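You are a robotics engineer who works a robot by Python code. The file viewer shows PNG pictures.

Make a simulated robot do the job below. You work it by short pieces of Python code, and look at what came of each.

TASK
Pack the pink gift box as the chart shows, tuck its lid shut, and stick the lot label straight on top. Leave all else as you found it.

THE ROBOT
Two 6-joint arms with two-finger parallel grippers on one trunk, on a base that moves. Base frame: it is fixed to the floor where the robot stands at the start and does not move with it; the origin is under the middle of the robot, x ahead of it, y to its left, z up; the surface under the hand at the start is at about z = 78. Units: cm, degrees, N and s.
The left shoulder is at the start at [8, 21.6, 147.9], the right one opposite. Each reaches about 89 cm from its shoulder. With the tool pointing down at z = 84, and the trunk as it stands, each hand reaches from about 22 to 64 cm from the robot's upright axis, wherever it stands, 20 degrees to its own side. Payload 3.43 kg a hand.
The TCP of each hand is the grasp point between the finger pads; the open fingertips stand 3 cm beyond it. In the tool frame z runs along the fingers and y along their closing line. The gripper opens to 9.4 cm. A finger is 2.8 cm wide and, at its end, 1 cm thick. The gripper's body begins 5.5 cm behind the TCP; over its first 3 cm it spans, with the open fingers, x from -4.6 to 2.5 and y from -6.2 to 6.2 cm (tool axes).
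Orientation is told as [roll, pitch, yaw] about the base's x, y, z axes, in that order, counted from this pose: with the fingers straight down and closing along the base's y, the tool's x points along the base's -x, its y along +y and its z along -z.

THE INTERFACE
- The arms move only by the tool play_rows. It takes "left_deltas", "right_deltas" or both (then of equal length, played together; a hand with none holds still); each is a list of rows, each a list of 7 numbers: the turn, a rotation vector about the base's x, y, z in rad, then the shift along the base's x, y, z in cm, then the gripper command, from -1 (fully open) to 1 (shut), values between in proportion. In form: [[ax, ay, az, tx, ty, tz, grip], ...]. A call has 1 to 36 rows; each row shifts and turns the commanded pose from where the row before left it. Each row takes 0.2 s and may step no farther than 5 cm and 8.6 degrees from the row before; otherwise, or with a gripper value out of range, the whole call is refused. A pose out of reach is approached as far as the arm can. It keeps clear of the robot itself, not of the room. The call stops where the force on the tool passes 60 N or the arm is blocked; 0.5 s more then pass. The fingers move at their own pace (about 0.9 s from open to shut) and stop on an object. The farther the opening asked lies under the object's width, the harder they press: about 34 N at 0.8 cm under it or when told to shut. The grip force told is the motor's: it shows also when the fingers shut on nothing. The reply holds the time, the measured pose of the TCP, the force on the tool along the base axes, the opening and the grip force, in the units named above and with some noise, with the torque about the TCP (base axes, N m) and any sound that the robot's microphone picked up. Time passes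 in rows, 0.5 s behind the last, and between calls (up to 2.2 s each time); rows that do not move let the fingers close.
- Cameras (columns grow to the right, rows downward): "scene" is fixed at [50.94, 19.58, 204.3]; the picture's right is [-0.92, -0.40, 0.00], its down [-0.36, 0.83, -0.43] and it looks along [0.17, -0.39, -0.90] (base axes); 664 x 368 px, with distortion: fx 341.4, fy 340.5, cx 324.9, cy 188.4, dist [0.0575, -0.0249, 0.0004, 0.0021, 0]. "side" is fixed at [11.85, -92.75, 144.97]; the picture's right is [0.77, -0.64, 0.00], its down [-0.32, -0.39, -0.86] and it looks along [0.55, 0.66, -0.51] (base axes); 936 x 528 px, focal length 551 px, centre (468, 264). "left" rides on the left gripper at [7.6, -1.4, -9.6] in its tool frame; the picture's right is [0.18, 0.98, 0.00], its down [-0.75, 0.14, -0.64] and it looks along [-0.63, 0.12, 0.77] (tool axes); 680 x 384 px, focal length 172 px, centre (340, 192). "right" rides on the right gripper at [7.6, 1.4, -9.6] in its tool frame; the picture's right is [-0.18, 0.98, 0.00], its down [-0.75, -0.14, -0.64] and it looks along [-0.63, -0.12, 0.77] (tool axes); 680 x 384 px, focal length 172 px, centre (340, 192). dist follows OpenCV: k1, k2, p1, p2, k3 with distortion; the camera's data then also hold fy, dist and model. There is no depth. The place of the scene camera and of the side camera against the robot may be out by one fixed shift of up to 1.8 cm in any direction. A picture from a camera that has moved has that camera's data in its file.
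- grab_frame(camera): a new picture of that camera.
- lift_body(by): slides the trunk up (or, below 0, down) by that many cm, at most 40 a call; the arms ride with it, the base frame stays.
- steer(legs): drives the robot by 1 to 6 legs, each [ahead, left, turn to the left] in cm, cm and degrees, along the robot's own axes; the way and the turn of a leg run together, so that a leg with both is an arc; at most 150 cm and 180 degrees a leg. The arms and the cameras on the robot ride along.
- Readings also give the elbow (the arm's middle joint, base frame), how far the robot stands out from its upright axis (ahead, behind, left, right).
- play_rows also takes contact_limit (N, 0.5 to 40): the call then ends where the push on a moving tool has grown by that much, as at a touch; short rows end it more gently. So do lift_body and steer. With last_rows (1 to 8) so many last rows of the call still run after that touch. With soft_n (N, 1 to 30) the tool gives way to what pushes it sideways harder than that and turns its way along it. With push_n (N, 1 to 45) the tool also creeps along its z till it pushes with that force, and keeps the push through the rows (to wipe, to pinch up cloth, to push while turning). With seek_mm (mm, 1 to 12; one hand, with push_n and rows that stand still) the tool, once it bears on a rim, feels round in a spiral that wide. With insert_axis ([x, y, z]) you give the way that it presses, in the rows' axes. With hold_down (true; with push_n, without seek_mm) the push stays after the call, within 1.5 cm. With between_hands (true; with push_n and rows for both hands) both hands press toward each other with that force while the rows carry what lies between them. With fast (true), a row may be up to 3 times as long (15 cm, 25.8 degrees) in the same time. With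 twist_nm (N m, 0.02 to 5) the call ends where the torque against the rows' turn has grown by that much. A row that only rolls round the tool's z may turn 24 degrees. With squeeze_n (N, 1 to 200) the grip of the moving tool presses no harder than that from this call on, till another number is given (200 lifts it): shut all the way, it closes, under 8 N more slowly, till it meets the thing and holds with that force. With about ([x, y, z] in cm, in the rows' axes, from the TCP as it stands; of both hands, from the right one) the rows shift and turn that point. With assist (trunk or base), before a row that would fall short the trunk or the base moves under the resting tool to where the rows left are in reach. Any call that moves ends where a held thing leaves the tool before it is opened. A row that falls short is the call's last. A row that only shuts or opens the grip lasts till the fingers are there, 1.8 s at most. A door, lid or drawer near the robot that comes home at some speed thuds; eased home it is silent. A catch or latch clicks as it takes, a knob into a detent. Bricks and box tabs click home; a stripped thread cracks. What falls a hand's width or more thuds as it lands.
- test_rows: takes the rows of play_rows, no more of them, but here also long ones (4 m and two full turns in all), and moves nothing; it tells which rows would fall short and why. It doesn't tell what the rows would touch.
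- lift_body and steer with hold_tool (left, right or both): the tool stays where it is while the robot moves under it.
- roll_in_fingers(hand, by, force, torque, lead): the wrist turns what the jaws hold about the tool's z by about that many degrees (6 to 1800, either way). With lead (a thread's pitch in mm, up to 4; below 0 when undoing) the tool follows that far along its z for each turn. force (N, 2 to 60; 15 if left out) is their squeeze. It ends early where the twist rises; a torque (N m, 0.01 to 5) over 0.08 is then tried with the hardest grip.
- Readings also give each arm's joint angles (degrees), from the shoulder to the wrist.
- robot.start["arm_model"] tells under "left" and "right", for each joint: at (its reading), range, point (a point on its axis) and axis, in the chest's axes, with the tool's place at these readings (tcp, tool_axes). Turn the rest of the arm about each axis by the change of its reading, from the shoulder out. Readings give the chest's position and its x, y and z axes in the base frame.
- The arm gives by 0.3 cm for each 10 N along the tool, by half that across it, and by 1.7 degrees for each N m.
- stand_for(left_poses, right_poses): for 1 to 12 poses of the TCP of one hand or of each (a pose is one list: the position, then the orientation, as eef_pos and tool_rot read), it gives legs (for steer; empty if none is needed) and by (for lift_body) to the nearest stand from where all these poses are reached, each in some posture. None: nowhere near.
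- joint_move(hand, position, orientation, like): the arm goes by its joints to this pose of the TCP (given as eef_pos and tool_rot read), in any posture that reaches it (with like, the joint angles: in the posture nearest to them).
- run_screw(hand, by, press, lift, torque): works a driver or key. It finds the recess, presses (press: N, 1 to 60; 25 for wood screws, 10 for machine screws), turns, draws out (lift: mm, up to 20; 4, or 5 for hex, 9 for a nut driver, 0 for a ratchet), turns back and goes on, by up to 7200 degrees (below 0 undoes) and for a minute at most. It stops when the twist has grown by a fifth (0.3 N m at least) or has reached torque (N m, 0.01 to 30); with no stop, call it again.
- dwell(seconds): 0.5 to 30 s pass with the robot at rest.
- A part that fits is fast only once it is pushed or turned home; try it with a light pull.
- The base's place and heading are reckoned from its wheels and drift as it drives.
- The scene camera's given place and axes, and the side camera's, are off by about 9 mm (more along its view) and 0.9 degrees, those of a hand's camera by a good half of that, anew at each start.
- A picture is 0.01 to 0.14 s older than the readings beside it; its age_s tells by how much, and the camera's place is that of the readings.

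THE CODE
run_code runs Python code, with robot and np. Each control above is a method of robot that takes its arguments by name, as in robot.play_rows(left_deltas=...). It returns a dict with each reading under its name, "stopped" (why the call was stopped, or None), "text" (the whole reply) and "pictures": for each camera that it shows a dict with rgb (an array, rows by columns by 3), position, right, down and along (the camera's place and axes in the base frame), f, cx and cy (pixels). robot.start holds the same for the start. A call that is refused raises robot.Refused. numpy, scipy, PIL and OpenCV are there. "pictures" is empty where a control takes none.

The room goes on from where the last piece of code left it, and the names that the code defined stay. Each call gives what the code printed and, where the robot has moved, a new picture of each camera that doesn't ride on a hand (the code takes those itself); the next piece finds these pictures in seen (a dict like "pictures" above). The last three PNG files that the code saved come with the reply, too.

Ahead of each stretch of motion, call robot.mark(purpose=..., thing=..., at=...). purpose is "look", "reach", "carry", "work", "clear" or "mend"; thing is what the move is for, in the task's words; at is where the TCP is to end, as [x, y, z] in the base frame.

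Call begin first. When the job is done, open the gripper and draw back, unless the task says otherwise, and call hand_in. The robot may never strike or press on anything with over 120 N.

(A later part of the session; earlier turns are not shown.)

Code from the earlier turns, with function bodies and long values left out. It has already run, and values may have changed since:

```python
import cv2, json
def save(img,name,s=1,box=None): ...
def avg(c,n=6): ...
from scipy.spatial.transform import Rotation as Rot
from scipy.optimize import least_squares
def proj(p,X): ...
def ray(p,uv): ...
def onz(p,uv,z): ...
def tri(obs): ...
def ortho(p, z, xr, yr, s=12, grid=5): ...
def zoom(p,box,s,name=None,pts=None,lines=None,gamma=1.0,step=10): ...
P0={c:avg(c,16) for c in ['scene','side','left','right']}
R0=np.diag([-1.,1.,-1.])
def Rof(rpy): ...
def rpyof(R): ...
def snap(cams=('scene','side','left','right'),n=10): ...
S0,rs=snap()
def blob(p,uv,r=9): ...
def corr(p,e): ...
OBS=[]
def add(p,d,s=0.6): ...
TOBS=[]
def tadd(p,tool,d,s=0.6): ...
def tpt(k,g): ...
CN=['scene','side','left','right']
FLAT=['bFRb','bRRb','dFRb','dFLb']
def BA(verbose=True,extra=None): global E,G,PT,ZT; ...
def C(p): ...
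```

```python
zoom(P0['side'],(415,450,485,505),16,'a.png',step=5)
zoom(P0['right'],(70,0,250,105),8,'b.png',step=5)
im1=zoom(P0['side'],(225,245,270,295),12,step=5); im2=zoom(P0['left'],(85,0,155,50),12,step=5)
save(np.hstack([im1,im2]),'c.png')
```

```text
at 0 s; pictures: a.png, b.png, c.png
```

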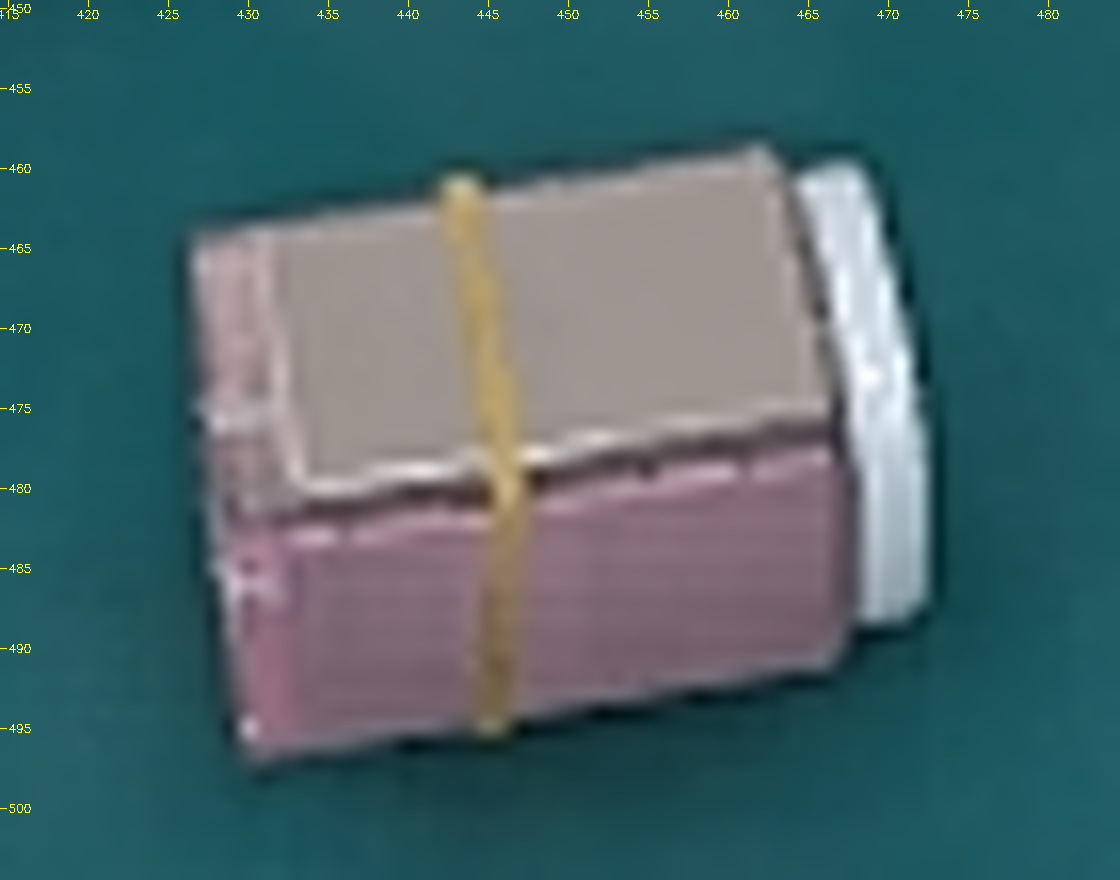

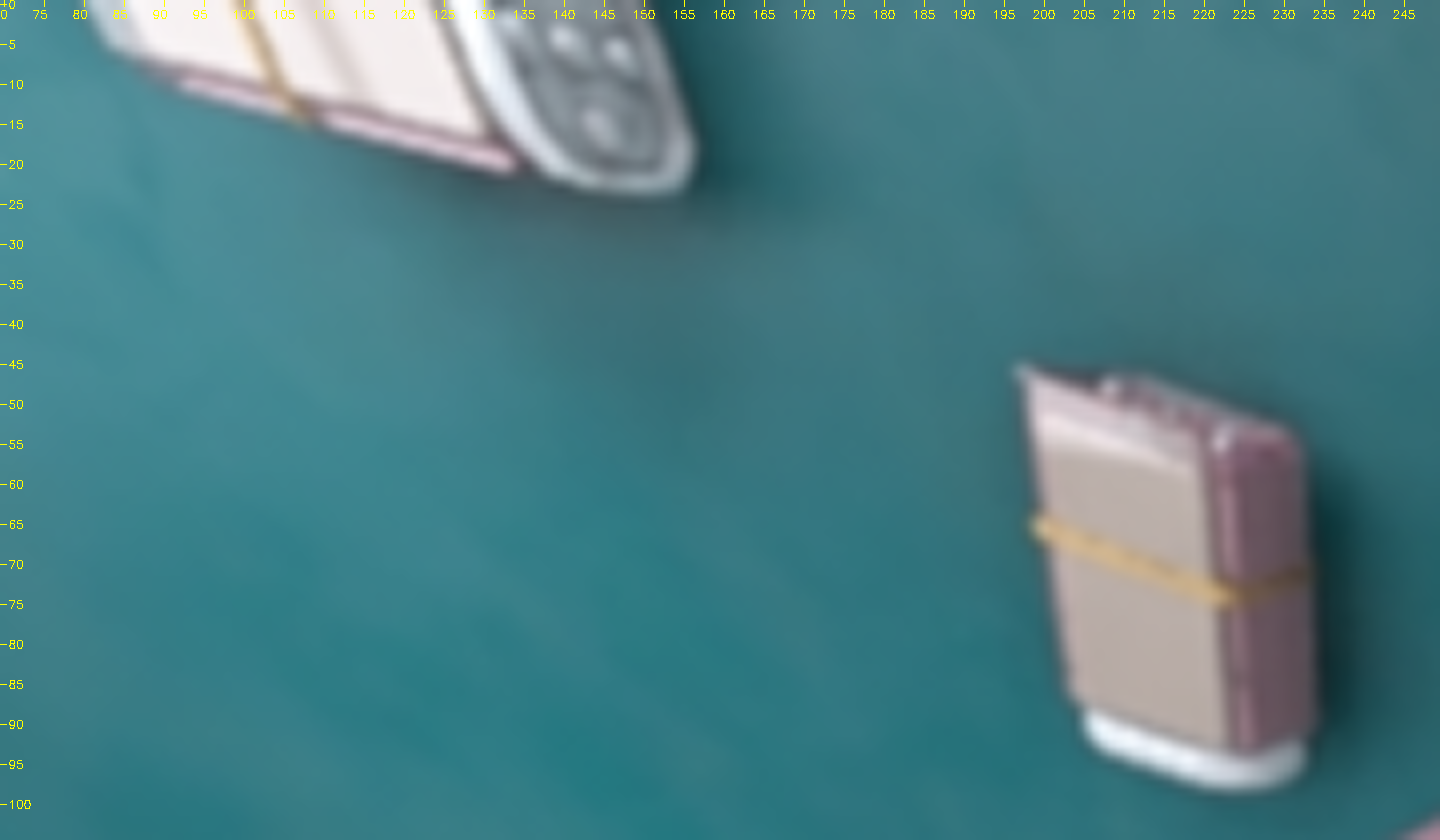

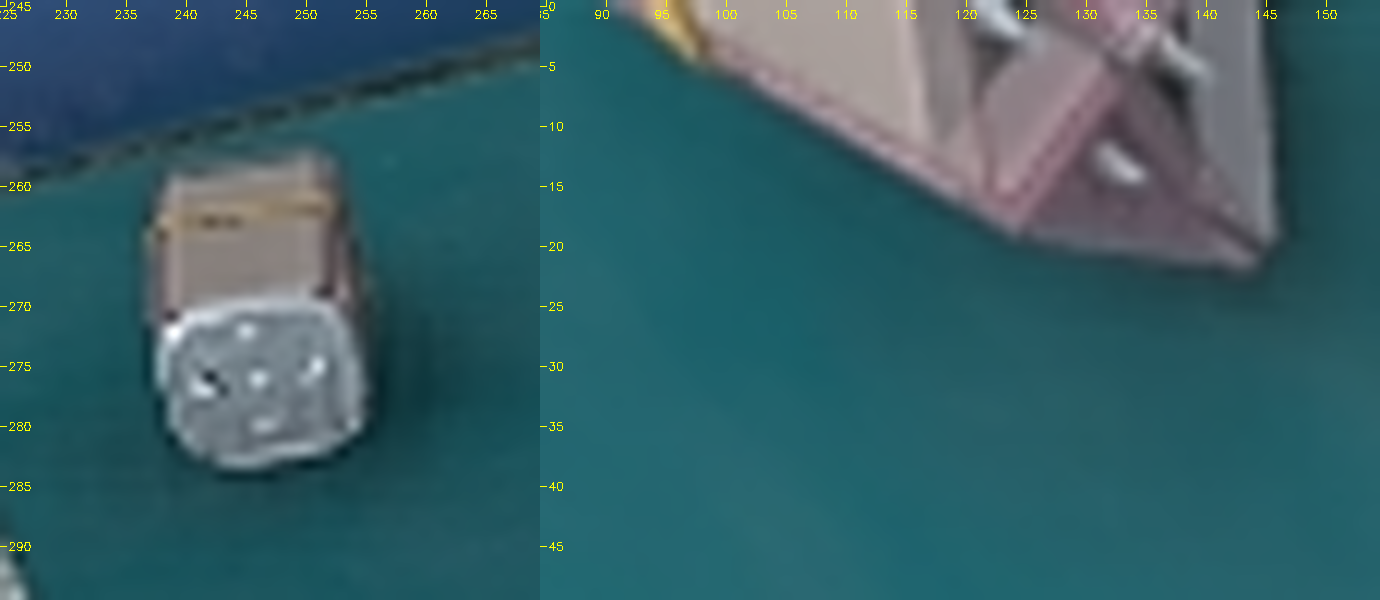

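```python
sd,rt,sc,lf=[C(P0[c]) for c in ['side','right','scene','left']]
print('band top far',tri([(sd,(443.3,461)),(rt,(223.5,74.2))]))
print('band top near',tri([(sd,(446.3,480)),(rt,(199,65))]))
print('card',tri([(sd,(462.5,458.7)),(rt,(222.5,93))]),tri([(sd,(466.5,475.5)),(rt,(204,87))]))
print('end top',tri([(sd,(426.7,464.5)),(rt,(222,53))]),tri([(sd,(429,484)),(rt,(197,45.5))]))
for q in [(430.3,497.3),(467.5,490.7),(445.3,495.5),(472.5,487.5)]: print(onz(sd,q,78.05))
print('cap top',onz(sd,(468,460),81),onz(rt,(215,96),81),onz(rt,(233,70.5),78.1))
save(ortho(sc,81.2,(25,92),(-70,30),13),'a.png')
Hm=cv2.getPerspectiveTransform(np.float32([(556.8,411.6),(618,447.2),(600.2,490.8),(541,452.8)]),np.float32([(0,0),(17,0),(17,11.5),(0,11.5)]))
print(cv2.perspectiveTransform(np.float32([[(581.7,435.2),(600.2,446.1),(588.5,474.3),(570.6,462.8)]]),Hm))
Hs=np.array([[60,0,60],[0,60,60],[0,0,1.]])@Hm
save(cv2.warpPerspective(P0['side']['rgb'],Hs,(1140,810),flags=cv2.INTER_CUBIC),'b.png')
zoom(P0['side'],(440,240,700,450),5,'c.png',step=20)
```

```text
band top far (array([ 43.45, -49.83,  81.17]), [array([ 0.2, -0.1]), array([-0. , -0.2])])
band top near (array([ 41.79, -52.67,  81.26]), [array([ 0.2, -0.1]), array([-0. , -0.2])])
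card (array([ 45.71, -51.38,  81.37]), [array([ 0.1, -0.1]), array([-0. , -0.1])]) (array([ 44.43, -53.86,  81.23]), [array([ 0.2, -0.1]), array([-0. , -0.3])])
end top (array([ 41.23, -48.67,  81.  ]), [array([-0.7,  0.2]), array([0.1, 0.8])]) (array([ 39.72, -51.55,  81.03]), [array([ 0.5, -0.2]), array([-0.1, -0.7])])
[ 39.77 -51.51  78.05]
[ 44.47 -54.    78.05]
[ 41.57 -52.62  78.05]
[ 45.35 -54.05  78.05]
cap top [ 46.35 -51.82  81.  ] [ 45.93 -53.11  81.  ] [ 43.27 -49.75  78.1 ]
[[[ 8.02  1.99]
  [13.11  1.98]
  [13.03  9.57]
  [ 7.97  9.52]]]
at 0 s; pictures: a.png, b.png, c.png
```

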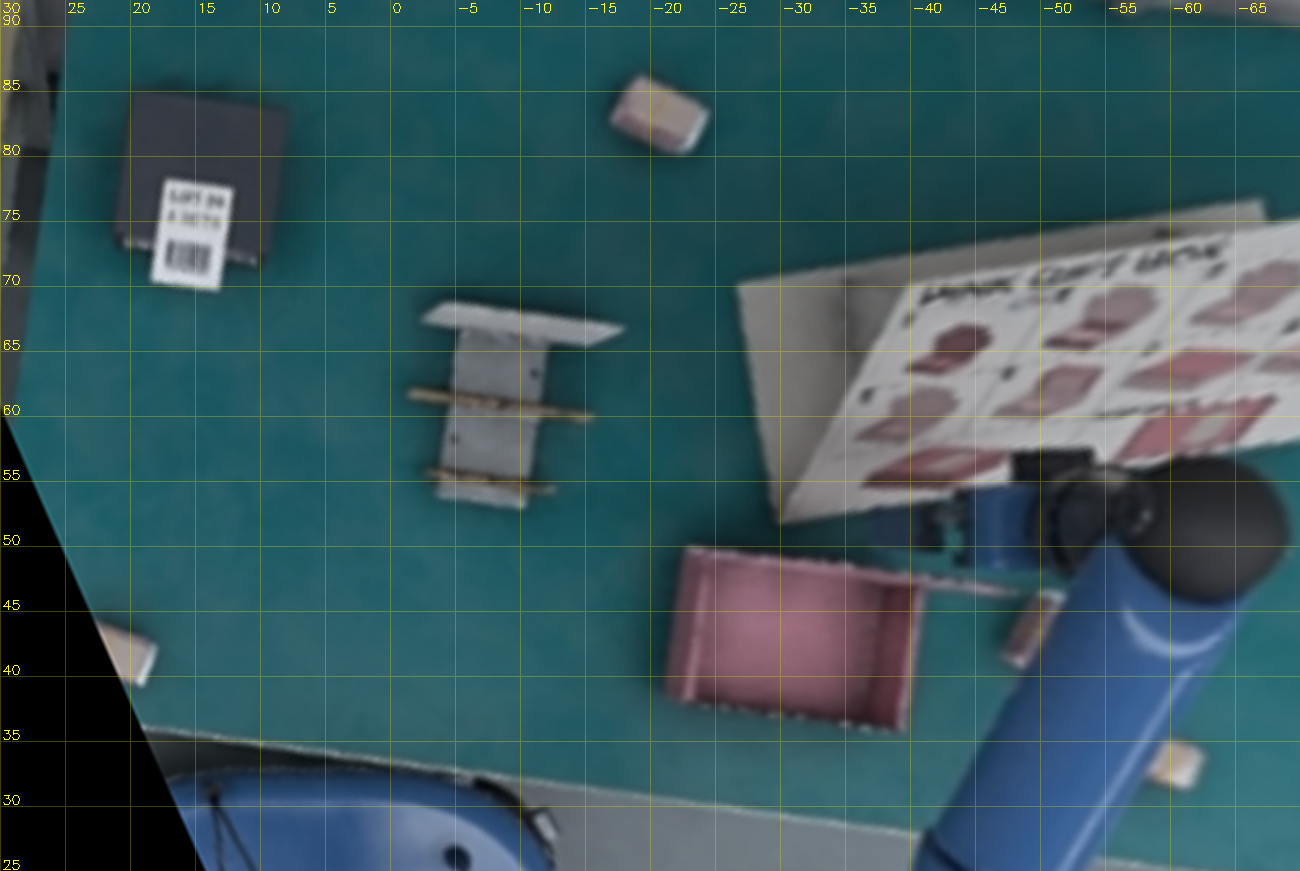

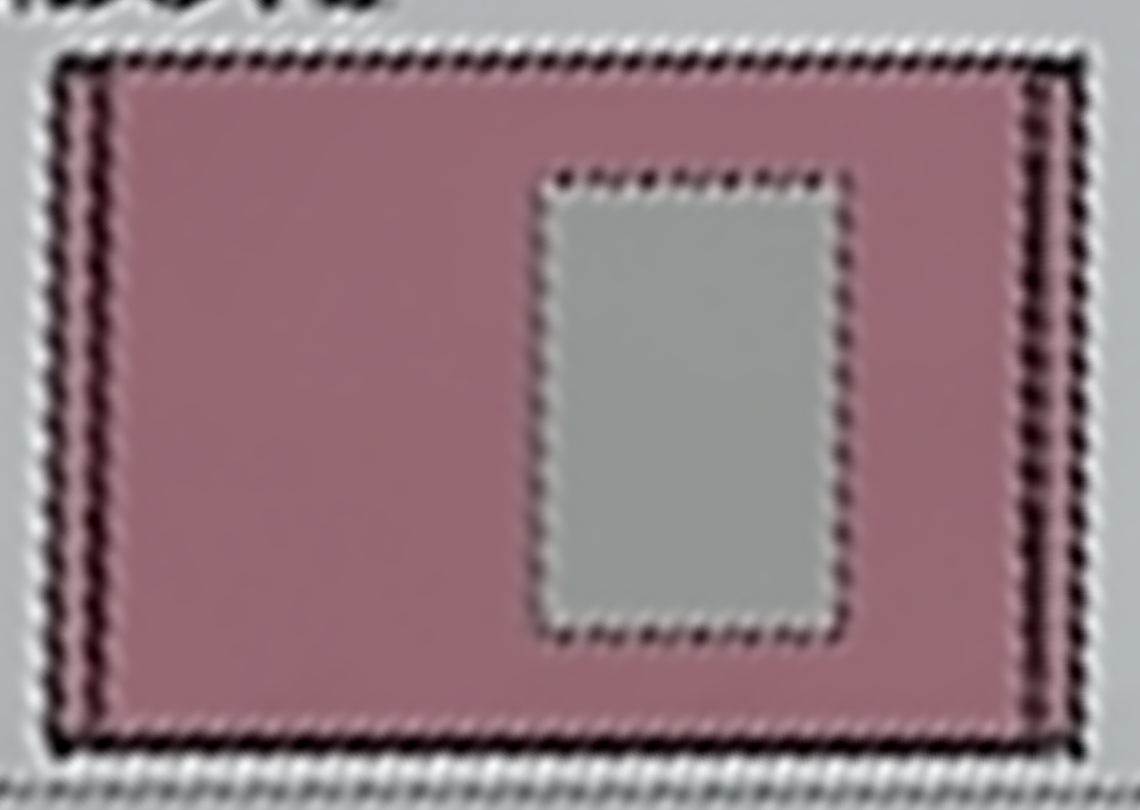

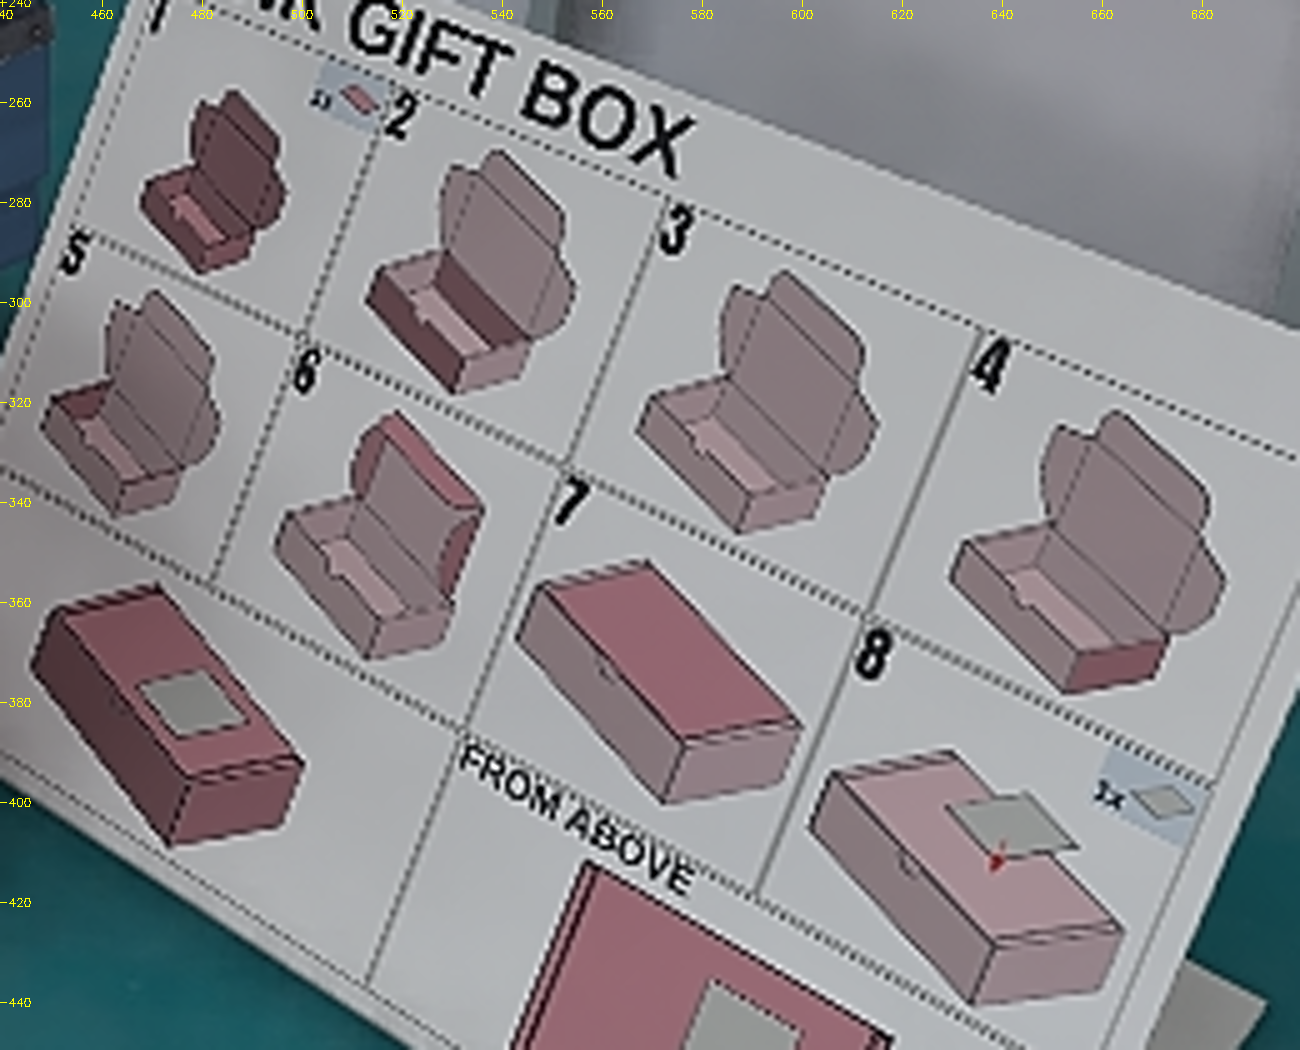

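```python
AM=robot.start['arm_model']
JI=[0,1,3,4,5,6]
def fk(h,q,chest=(0,0.11,147.8),head=0):
    m=AM[h]; R=np.eye(3); t=np.zeros(3); pts=[]
    for k,i in enumerate(JI):
        a=np.array(m['axis'][i]); a=a/np.linalg.norm(a); p=np.array(m['point'][i])
        pts.append(R@p+t)
        Ri=Rot.from_rotvec(a*np.radians(q[k]-m['at'][i])).as_matrix()
        t=R@(p-Ri@p)+t; R=R@Ri
    T=R@np.array(m['tcp'])+t; Rt=R@np.array(m['tool_axes']).T
    Rb=Rot.from_euler('z',head,degrees=True).as_matrix(); c=np.array(chest)
    return Rb@T+c,Rb@Rt,[Rb@pts[i]+c for i in (1,2,4)]
def lim(h): return np.array([AM[h]['range'][i] for i in JI])
def ik(h,t,R,q0,chest=(0,0.11,147.8),head=0):
    L=lim(h)
    def f(q):
        T,Rt,_=fk(h,q,chest,head); return np.r_[T-t,20*Rot.from_matrix(Rt@R.T).as_rotvec()]
    s=least_squares(f,np.clip(q0,L[:,0]+.01,L[:,1]-.01),bounds=(L[:,0],L[:,1]),x_scale=10,max_nfev=60)
    return s.x,np.linalg.norm(s.fun)
print(fk('right',[AM['right']['at'][i] for i in JI]))
print('chart TL',tri([(sd,(473.5,218.3)),(sc,(342.3,177.8))]))
print('chart BL',tri([(sc,(376.3,216)),(rt,(358,123.5))]),onz(sc,(376.3,216),78),onz(sc,(329.8,206),78))
print('chart BR',onz(sd,(638,524.5),78),onz(rt,(180.5,168.5),78))
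print('chart TR',tri([(sd,(725,316.5)),(rt,(152,320))]))
print('anchor',tri([(sd,(225,492)),(sc,(423.5,306.5))]))
print('leg foot',onz(sd,(297,485),0),onz(sd,(283,455),0))
for h,pp,qs in [('left',lf,[(167,289),(487,308),(208,228),(458,254)]),('right',rt,[(166,326),(497,310),(209,263),(458,242.5)])]:
    t,R=P0[h]['tool']
    for q in qs:
        o=R.T@(pp['position']-t); d=R.T@ray(pp,q); print(h,o+d*(2.3-o[0])/d[0])
zoom(P0['side'],(0,200,340,528),3,'a.png',gamma=0.6,step=20)
zoom(P0['scene'],(360,150,664,368),4,'b.png',gamma=0.6,step=20)
zoom(P0['side'],(320,80,470,240),7,'c.png',gamma=0.6,step=10)
```

```text
(array([ 51.35, -33.35, 103.97]), array([[-1.,  0.,  0.],
       [ 0.,  1.,  0.],
       [-0.,  0., -1.]]), [array([  7.96, -21.46, 147.82]), array([ 22.06, -25.32, 114.45]), array([ 51.34, -33.35, 124.47])])
chart TL (array([ 66.5 , -28.69, 104.32]), [array([-0.4,  0.2]), array([-0.1, -0.2])])
chart BL (array([ 52.63, -29.83,  83.18]), [array([-1.6, -2.8]), array([ 3.5, -7.1])]) [ 51.73 -31.11  78.  ] [ 70.23 -27.68  78.  ]
chart BR [ 58.8  -72.51  78.  ] [ 58.53 -72.97  78.  ]
chart TR (array([ 73.49, -70.02, 104.23]), [array([-0.,  0.]), array([ 0., -0.])])
anchor (array([ 20.22, -10.93,  53.64]), [array([ 0.7, -0.2]), array([0.3, 0.2])])
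leg foot [42.68 25.01  0.  ] [44.11 38.5   0.  ]
left [ 2.3  -4.58 -7.3 ]
left [ 2.3   4.6  -7.28]
left [ 2.3  -4.65 -5.4 ]
left [ 2.3   4.69 -5.4 ]
right [ 2.3  -4.57 -7.29]
right [ 2.3   4.63 -7.28]
right [ 2.3  -4.43 -5.31]
right [ 2.3   4.67 -5.41]
at 0 s; pictures: a.png, b.png, c.png
```

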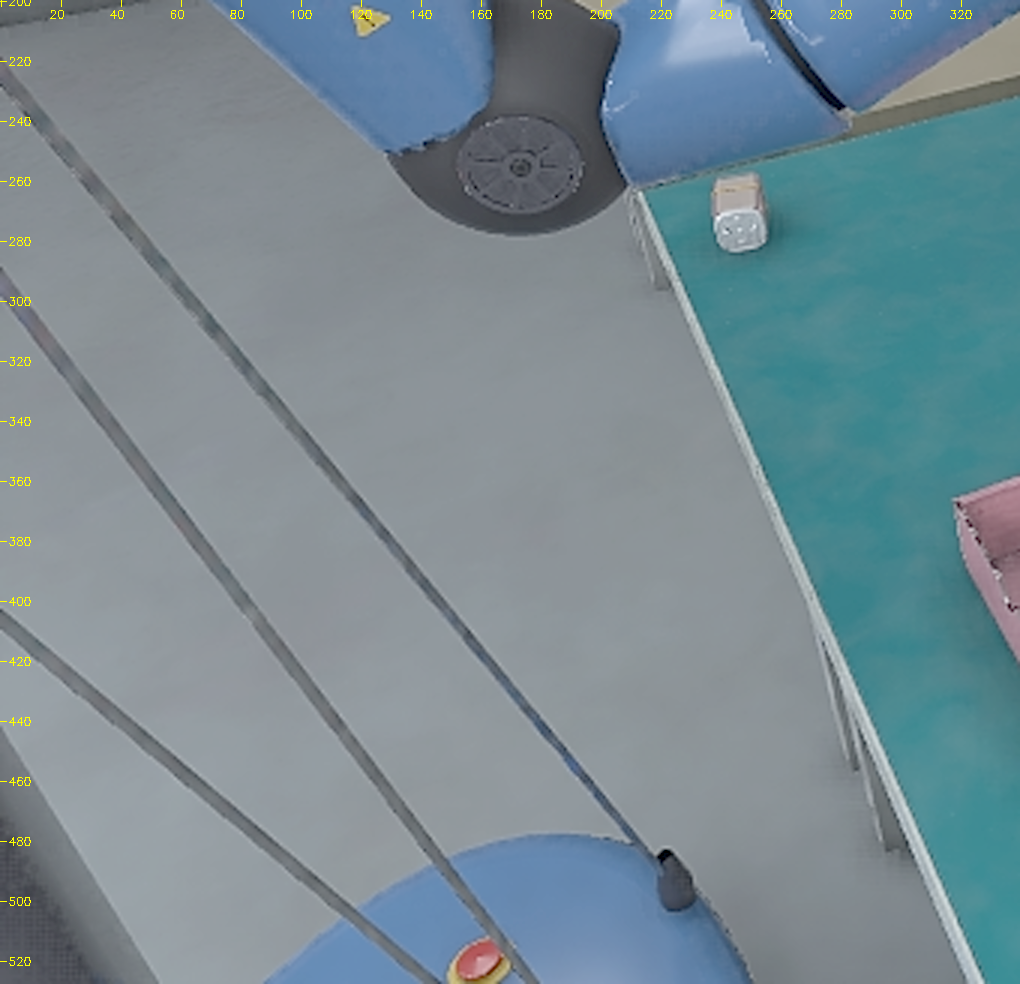

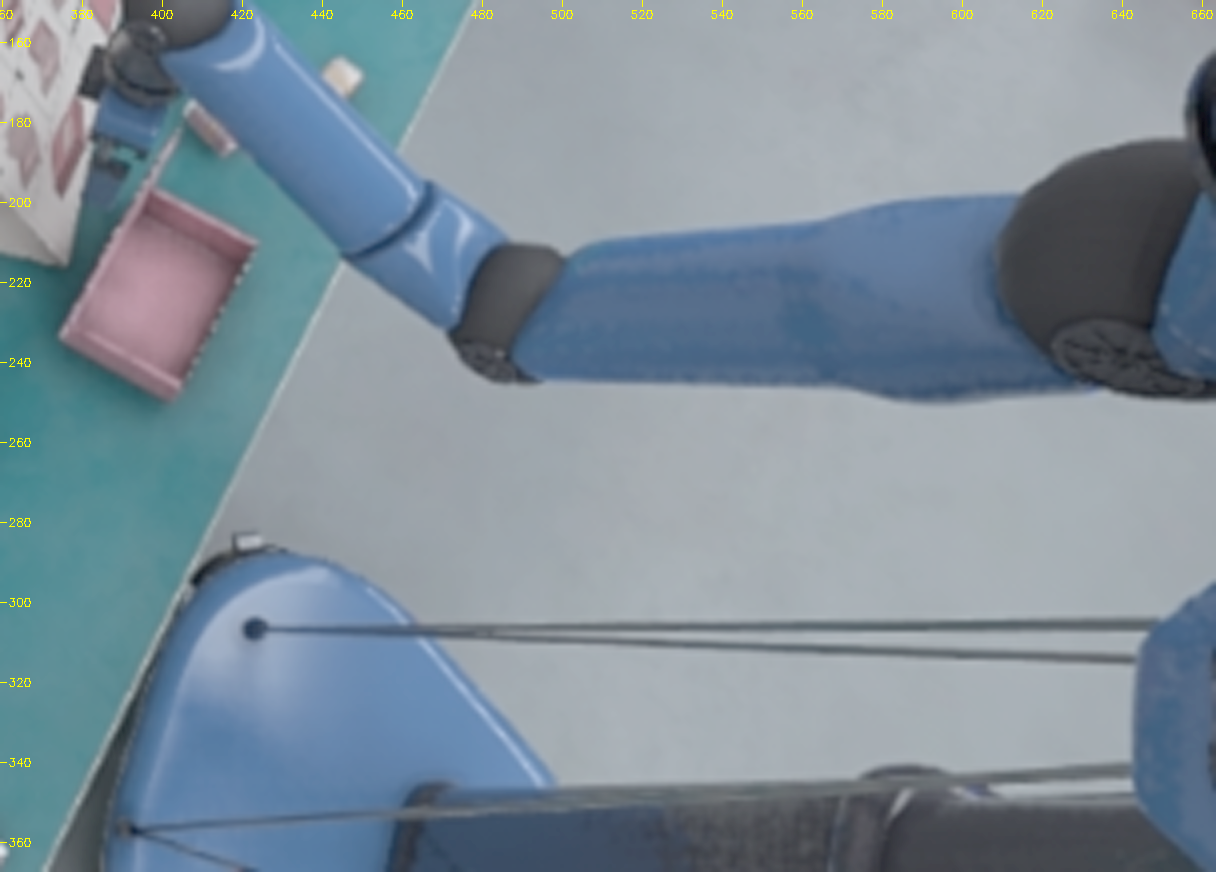

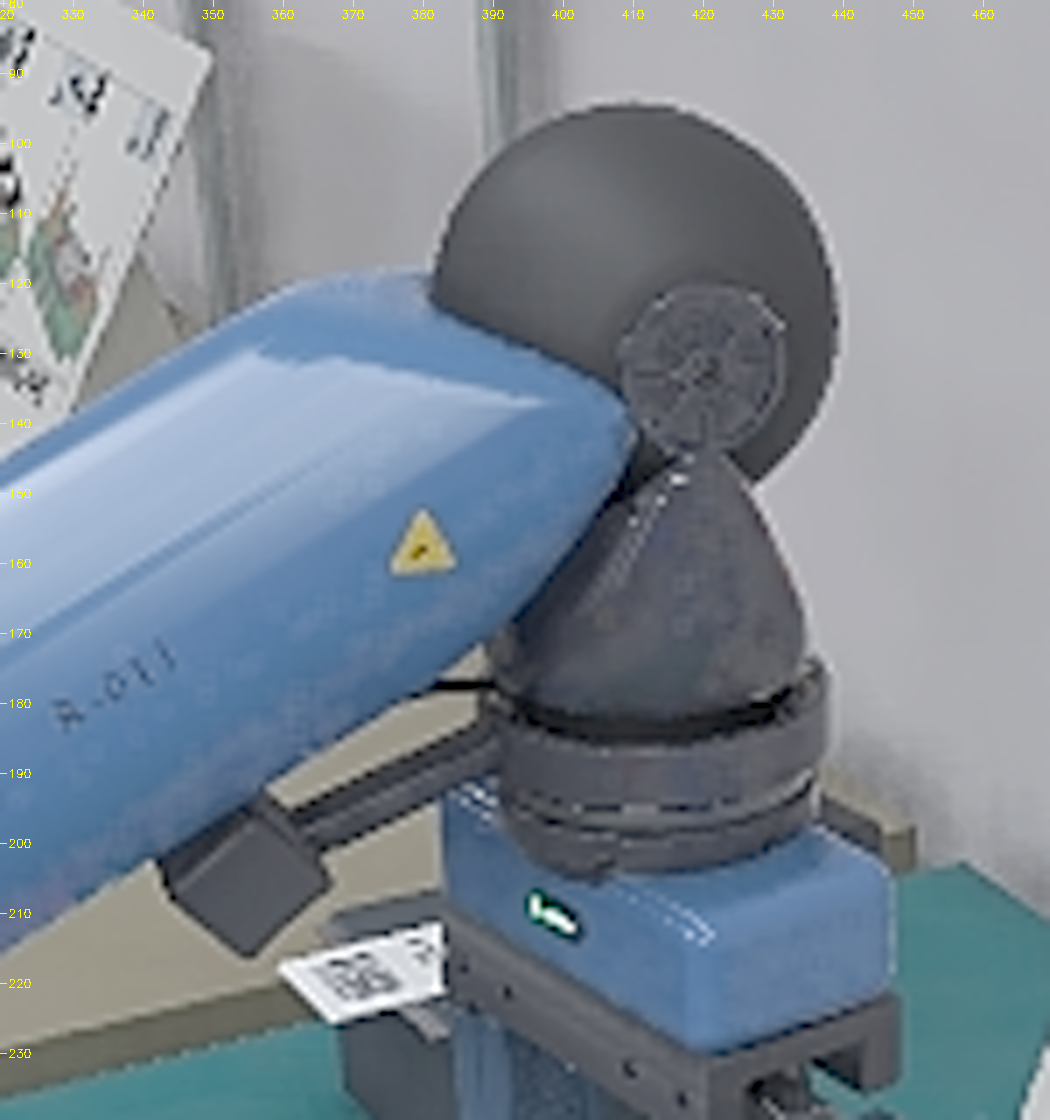

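```python
from scipy.interpolate import PchipInterpolator, CubicSpline
from scipy.spatial.transform import RotationSpline, Slerp
def gw(w): return float(np.clip(1-2*w/9.4,-1,1))
def Rax(ax,deg): 
    ax=np.array(ax,float); return Rot.from_rotvec(ax/np.linalg.norm(ax)*np.radians(deg)).as_matrix()
def Ryaw(y): return Rof([0,0,y])
def Rzx(z,x):
    z=np.array(z,float); z/=np.linalg.norm(z); x=np.array(x,float); x=x-z*(x@z); x/=np.linalg.norm(x); return np.stack([x,np.cross(z,x),z],1)
CMD={'left':[np.array([49.92,51.32,102.08]),Ryaw(0),-1.],'right':[np.array([51.38,-33.38,104.0]),Ryaw(0),-1.]}
LAST=robot.start
def curve(h,wps,start=None):
    s=start or CMD[h]
    T=[s[0]]+[np.array(w[0],float) for w in wps]; Rs=[s[1]]+[w[1] for w in wps]; g=[s[2]]
    for w in wps: g.append(w[2] if len(w)>2 and w[2] is not None else g[-1])
    d=[max(np.linalg.norm(T[i+1]-T[i])/4.0,np.degrees(Rot.from_matrix(Rs[i+1]@Rs[i].T).magnitude())/7.5,0.3)**0.8 for i in range(len(wps))]
    u=np.r_[0,np.cumsum(d)]; u/=u[-1]
    fp=PchipInterpolator(u,np.array(T)) if len(T)>2 else (lambda x:T[0]+(T[1]-T[0])*x)
    qs=Rot.from_matrix(np.array(Rs)).as_quat()
    for i in range(1,len(qs)):
        if qs[i]@qs[i-1]<0: qs[i]*=-1
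    if len(T)>2:
        fq=PchipInterpolator(u,qs); fr=lambda x:Rot.from_quat(fq(x)).as_matrix()
    else:
        sl=Slerp([0,1],Rot.from_matrix(np.array(Rs))); fr=lambda x:sl(np.clip(x,0,1)).as_matrix()
    return lambda x:(np.array(fp(x)),fr(x),float(np.interp(x,u,g)))
def ease(n,a=0.25):
    t=(np.arange(n)+0.5)/n; v=np.minimum(1,np.minimum(t/a,(1-t)/a)*0.85+0.15); return np.cumsum(v)/v.sum()
def mkrows(h,f,n,start=None,lin=False):
    s=start or CMD[h]; t,R=s[0],s[1]; rows=[]; poses=[]
    for x in (np.arange(1,n+1)/n if lin else ease(n)):
        t2,R2,g=f(min(x,1.0)); rows.append([*Rot.from_matrix(R2@R.T).as_rotvec(),*(t2-t),float(np.clip(g,-1,1))]); t,R=t2,R2; poses.append((t,R,g))
    return np.array(rows),poses
def plan(left=None,right=None,v=4.0,w=7.8,n=None,lin=False):
    fs={h:curve(h,x) for h,x in (('left',left),('right',right)) if x}
    for m in ([n] if n else range(1,73)):
        o={h:mkrows(h,f,m,lin=lin) for h,f in fs.items()}
        if all(np.linalg.norm(r[:,3:6],axis=1).max()<=v and np.degrees(np.linalg.norm(r[:,:3],axis=1).max())<=w for r,_ in o.values()): break
    return o
def qnow(h): return np.array(LAST[h+'_joint angles'])[JI]
def check(o,dz=0,every=3,q0=None,chest=None,head=None):
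    ch=np.array(LAST['chest position'])+[0,0,dz] if chest is None else chest
    hd=LAST['robot x, y, heading'][2] if head is None else head
    out={}
    for h,(rows,poses) in o.items():
        q=qnow(h) if q0 is None else q0[h]
        for i,(t,R,g) in enumerate(poses):
            q,e=ik(h,t,R,q,ch,hd)
            if i%every==every-1 or i==len(poses)-1 or e>0.1:
                _,_,pts=fk(h,q,ch,hd); print(h,i,t,'q',q.round(0),'err %.2f'%e,'elb',pts[1].round(0),'wr',pts[2].round(0))
        out[h]=q
    return out
def rep(r,hs=('left','right')):
    print('t',r.get('t'),'stopped',r['stopped'],'chest',r['chest position'],'base',r['robot x, y, heading'])
    for h in hs:
        R=Rof(r[h+'_tool_rot'])
        print(h,r[h+'_eef_pos'],r[h+'_tool_rot'],'dpos',np.array(r[h+'_eef_pos'])-CMD[h][0],'drot',np.degrees(Rot.from_matrix(R@CMD[h][1].T).as_rotvec()),'F',r[h+'_wrist_force'],'T',r[h+'_ft_torque'],'w',r[h+'_width'],r[h+'_grip_force'],'q',r[h+'_joint angles'])
    ex=[l for l in r['text'].split('\n') if not any(l.startswith(k) for k in ('t:','left_','right_','trunk','robot x','stands','chest'))]
    if ex: print(ex)
def sync(h): CMD[h][0]=np.array(LAST[h+'_eef_pos']); CMD[h][1]=Rof(LAST[h+'_tool_rot'])
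def play(o,hold=0,quiet=False,**kw):
    global LAST
    N=len(next(iter(o.values()))[0]); a={}
    for h,(rows,poses) in o.items():
        if hold: rows=np.vstack([rows]+[[0]*6+[rows[-1,6]]]*hold)
        a[h]=rows
    N+=hold
    for i in range(0,N,36):
        r=robot.play_rows(**{h+'_deltas':a[h][i:i+36].tolist() for h in a},**kw); LAST=r
        if r['stopped']: break
    for h,(rows,poses) in o.items(): CMD[h]=[poses[-1][0].copy(),poses[-1][1].copy(),poses[-1][2]]
    if not quiet or r['stopped']: rep(r,list(o))
    if r['stopped']:
        for h in o: sync(h)
    return r
def grip(h,g,n=1,**kw):
    return play({h:(np.array([[0]*6+[g]]*n,float),[(CMD[h][0],CMD[h][1],g)]*n)},**kw)
def lift(by,**kw):
    global LAST
    r=robot.lift_body(by=by,**kw); LAST=r
    ht=kw.get('hold_tool')
    for h in CMD:
        if ht not in (h,'both'): CMD[h][0]=CMD[h][0]+[0,0,by]
    rep(r); return r
def look(cams=('left','right'),n=6):
    o,_=snap(cams,n)
    for c in o:
        if c in('left','right'): o[c]['tool']=(np.array(LAST[c+'_eef_pos']),Rof(LAST[c+'_tool_rot']))
    return o
YR=np.degrees(np.arctan2(*(PT['lTL']-PT['lTR'])[[1,0]]))-90; print('rack yaw',YR)
ch=np.array([0,0.11,139.8])
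for h,t,R in [('right',(60.5,-12.2,83),Ryaw(-97.6)),('left',(54.6,-10.9,83),Ryaw(-97.6)),('right',(42,-34.7,83),Ryaw(-98.3)),('right',(42,-34.7,90),Ryaw(-98.3))]:
    q,e=ik(h,np.array(t),R,qnow(h),ch); print(h,t,q.round(0),round(e,2))
for x,y,z in [(46,0,108),(48,0,112),(50,0,105)]:
  for a in (60,65):
    Rr=Rax([1,0,0],a)@Ryaw(-90); Rl=Rax([1,0,0],a-180)@Ryaw(0)
    q,e=ik('right',np.array([x,y,z]),Rr,np.array([0,20,90,60,-90,90]),ch); print(a,'R',q.round(0),round(e,2),fk('right',q,ch)[2][1:])
    q,e=ik('left',np.array([x-3,y,z+3]),Rl,np.array([0,20,90,110,-90,0]),ch); print(a,'L',q.round(0),round(e,2),fk('left',q,ch)[2][1:])
```

```text
rack yaw -7.61853303591252
right (60.5, -12.2, 83) [-10.  32.  51.   0. -83. 108.] 0.0
left (54.6, -10.9, 83) [-35.  43.  31.   0. -74. -63.] 0.0
right (42, -34.7, 83) [ 21.   1.  95.  -0. -96.  77.] 0.0
right (42, -34.7, 90) [  21.    2.  106.   -0. -109.   77.] 0.0
60 R [  -6.    9.  113.   61. -101.  121.] 0.0 [array([ 17.23, -20.55, 104.6 ]), array([ 46.  , -17.75, 118.26])]
60 L [ -6.  -0.  92. 120. -84.  -2.] 0.0 [array([ 11.35,  21.29, 103.55]), array([ 43.  ,  17.75, 100.75])]
65 R [ -4.   8. 111.  66. -98. 118.] 0.0 [array([ 16.55, -20.81, 104.42]), array([ 46.  , -18.58, 116.67])]
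65 L [ -5.  -1.  95. 115. -84.   2.] 0.0 [array([ 11.17,  21.39, 103.53]), array([ 43.  ,  18.58, 102.34])]
60 R [  -5.   15.  113.   63. -104.  126.] 0.0 [array([ 20.75, -20.27, 105.73]), array([ 48.  , -17.75, 122.26])]
60 L [ -6.   3.  96. 119. -81.   4.] 0.0 [array([ 13.22,  21.11, 103.78]), array([ 45.  ,  17.75, 104.75])]
65 R [  -4.   13.  112.   67. -101.  124.] 0.0 [array([ 19.96, -20.59, 105.43]), array([ 48.  , -18.58, 120.67])]
65 L [ -5.   3.  99. 114. -81.   8.] 0.0 [array([ 13.24,  21.23, 103.78]), array([ 45.  ,  18.58, 106.34])]
60 R [ -5.  13. 102.  61. -98. 114.] 0.0 [array([ 19.72, -20.42, 105.35]), array([ 50.  , -17.75, 115.26])]
60 L [ -6.   7.  78. 120. -88.  -7.] 0.0 [array([ 15.86,  20.88, 104.27]), array([47.  , 17.75, 97.75])]
65 R [ -4.  12. 100.  65. -96. 112.] 0.0 [array([ 19.25, -20.68, 105.19]), array([ 50.  , -18.58, 113.67])]
65 L [ -5.   6.  82. 115. -87.  -4.] 0.0 [array([ 15.5 ,  21.07, 104.18]), array([47.  , 18.58, 99.34])]
at 0 s; pictures: none, as the robot has not moved
```

```python
uR=np.array([-np.sin(np.radians(YR)),np.cos(np.radians(YR)),0])
Lc=(PT['lTL']+PT['lTR'])/2; Sc=(PT['sTL']+PT['sTR'])/2
gL=Lc-3.7*uR; print(Lc,Sc,gL)
o=plan(right=[((55,-23,104),Ryaw(-45),gw(6)),((gL[0],gL[1],101),Ryaw(YR-90),gw(3.0))],
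       left=[((52,14,104),Ryaw(YR-90),gw(3.0))])
print(len(o['right'][0])); check(o,every=5)
print(robot.test_rows(left_deltas=o['left'][0].tolist(),right_deltas=o['right'][0].tolist())['text'])
robot.mark(purpose='reach',thing='long strip',at=[gL[0],gL[1],83.0])
r=play(o)
V1=look()
r=lift(-8)
V2=look()
save(V1['right']['rgb'],'a.png',2); save(V2['right']['rgb'],'b.png',2); save(V2['left']['rgb'],'c.png',2)
```

```text
[60.92 -8.62 81.67] [55.03 -7.74 81.65] [ 60.42 -12.29  81.67]
17
left 4 [ 50.42  42.41 102.54] q [  26.   21.   90.   -0. -111.  -49.] err 0.00 elb [ 23.  29. 115.] wr [ 50.  42. 123.]
left 9 [ 51.19  28.48 103.25] q [   9.   16.   99.    0. -115.  -69.] err 0.00 elb [ 21.  24. 114.] wr [ 51.  28. 124.]
left 12 [ 51.66  20.13 103.68] q [  -2.   16.  100.    0. -115.  -80.] err 0.11 elb [ 21.  21. 114.] wr [ 52.  20. 124.]
left 13 [ 51.79  17.76 103.81] q [  -5.   16.   99.    0. -115.  -83.] err 0.11 elb [ 22.  20. 114.] wr [ 52.  18. 124.]
left 14 [ 51.89  15.95 103.9 ] q [  -7.   17.   99.    0. -115.  -85.] err 0.10 elb [ 22.  20. 114.] wr [ 52.  16. 124.]
left 16 [ 52.  14. 104.] q [ -10.   17.   98.    0. -115.  -88.] err 0.05 elb [ 22.  19. 114.] wr [ 52.  14. 124.]
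right 4 [ 53.09 -27.98 104.  ] q [   8.   19.   96.   -0. -115.   15.] err 0.00 elb [ 23. -24. 115.] wr [ 53. -28. 125.]
right 9 [ 56.31 -20.01 103.71] q [  -2.   23.   89.    0. -112.   60.] err 0.00 elb [ 25. -21. 116.] wr [ 56. -20. 124.]
right 14 [ 59.83 -13.29 101.45] q [  -9.   29.   75.    0. -104.  101.] err 0.00 elb [ 29. -18. 118.] wr [ 60. -13. 122.]
right 16 [ 60.42 -12.29 101.  ] q [ -10.   30.   72.    0. -102.  108.] err 0.00 elb [ 29. -18. 118.] wr [ 60. -12. 122.]
every row is in reach
t 4.0 stopped None chest [-0.02, 0.11, 147.8] base [0.06, 0.02, -0.0]
left [52.17, 14.0, 103.97] [0.2, -0.2, -97.6] dpos [ 0.17 -0.   -0.03] drot [-0.22 -0.17  0.02] F [-0.3, 0.1, 0.0] T [0.02, 0.01, 0.02] w 3.01 0.0 q [-9.7, 17.3, 0.0, 97.7, 0.1, -114.8, -87.9]
right [60.48, -12.32, 101.06] [0.0, -0.2, -97.3] dpos [ 0.06 -0.03  0.06] drot [-0.2   0.03  0.32] F [-0.5, -0.7, 0.1] T [0.01, 0.01, 0.02] w 2.98 0.1 q [-10.0, 30.3, 0.0, 71.9, -0.2, -102.4, 107.3]
["left joints allow a turn about the tool's z of: [80.0, -260.0]", "right joints allow a turn about the tool's z of: [60.0, -280.0]"]
t 5.6 stopped None chest [0.08, -0.04, 139.86] base [0.07, 0.02, -0.0]
left [52.08, 13.75, 95.87] [0.2, -0.2, -97.6] dpos [ 0.08 -0.25 -0.13] drot [-0.22 -0.17  0.02] F [-1.3, 0.0, -0.2] T [-0.02, 0.02, -0.02] w 3.01 0.0 q [-9.7, 17.3, 0.0, 97.5, 0.1, -114.5, -87.8]
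right [60.4, -12.4, 92.92] [0.0, -0.2, -97.3] dpos [-0.02 -0.11 -0.08] drot [-0.2   0.03  0.32] F [-0.1, -0.5, -0.2] T [-0.01, 0.0, 0.03] w 2.98 0.1 q [-10.0, 30.2, 0.0, 71.8, -0.2, -102.2, 107.3]
at 6 s; pictures: scene, side, a.png, b.png, c.png
```

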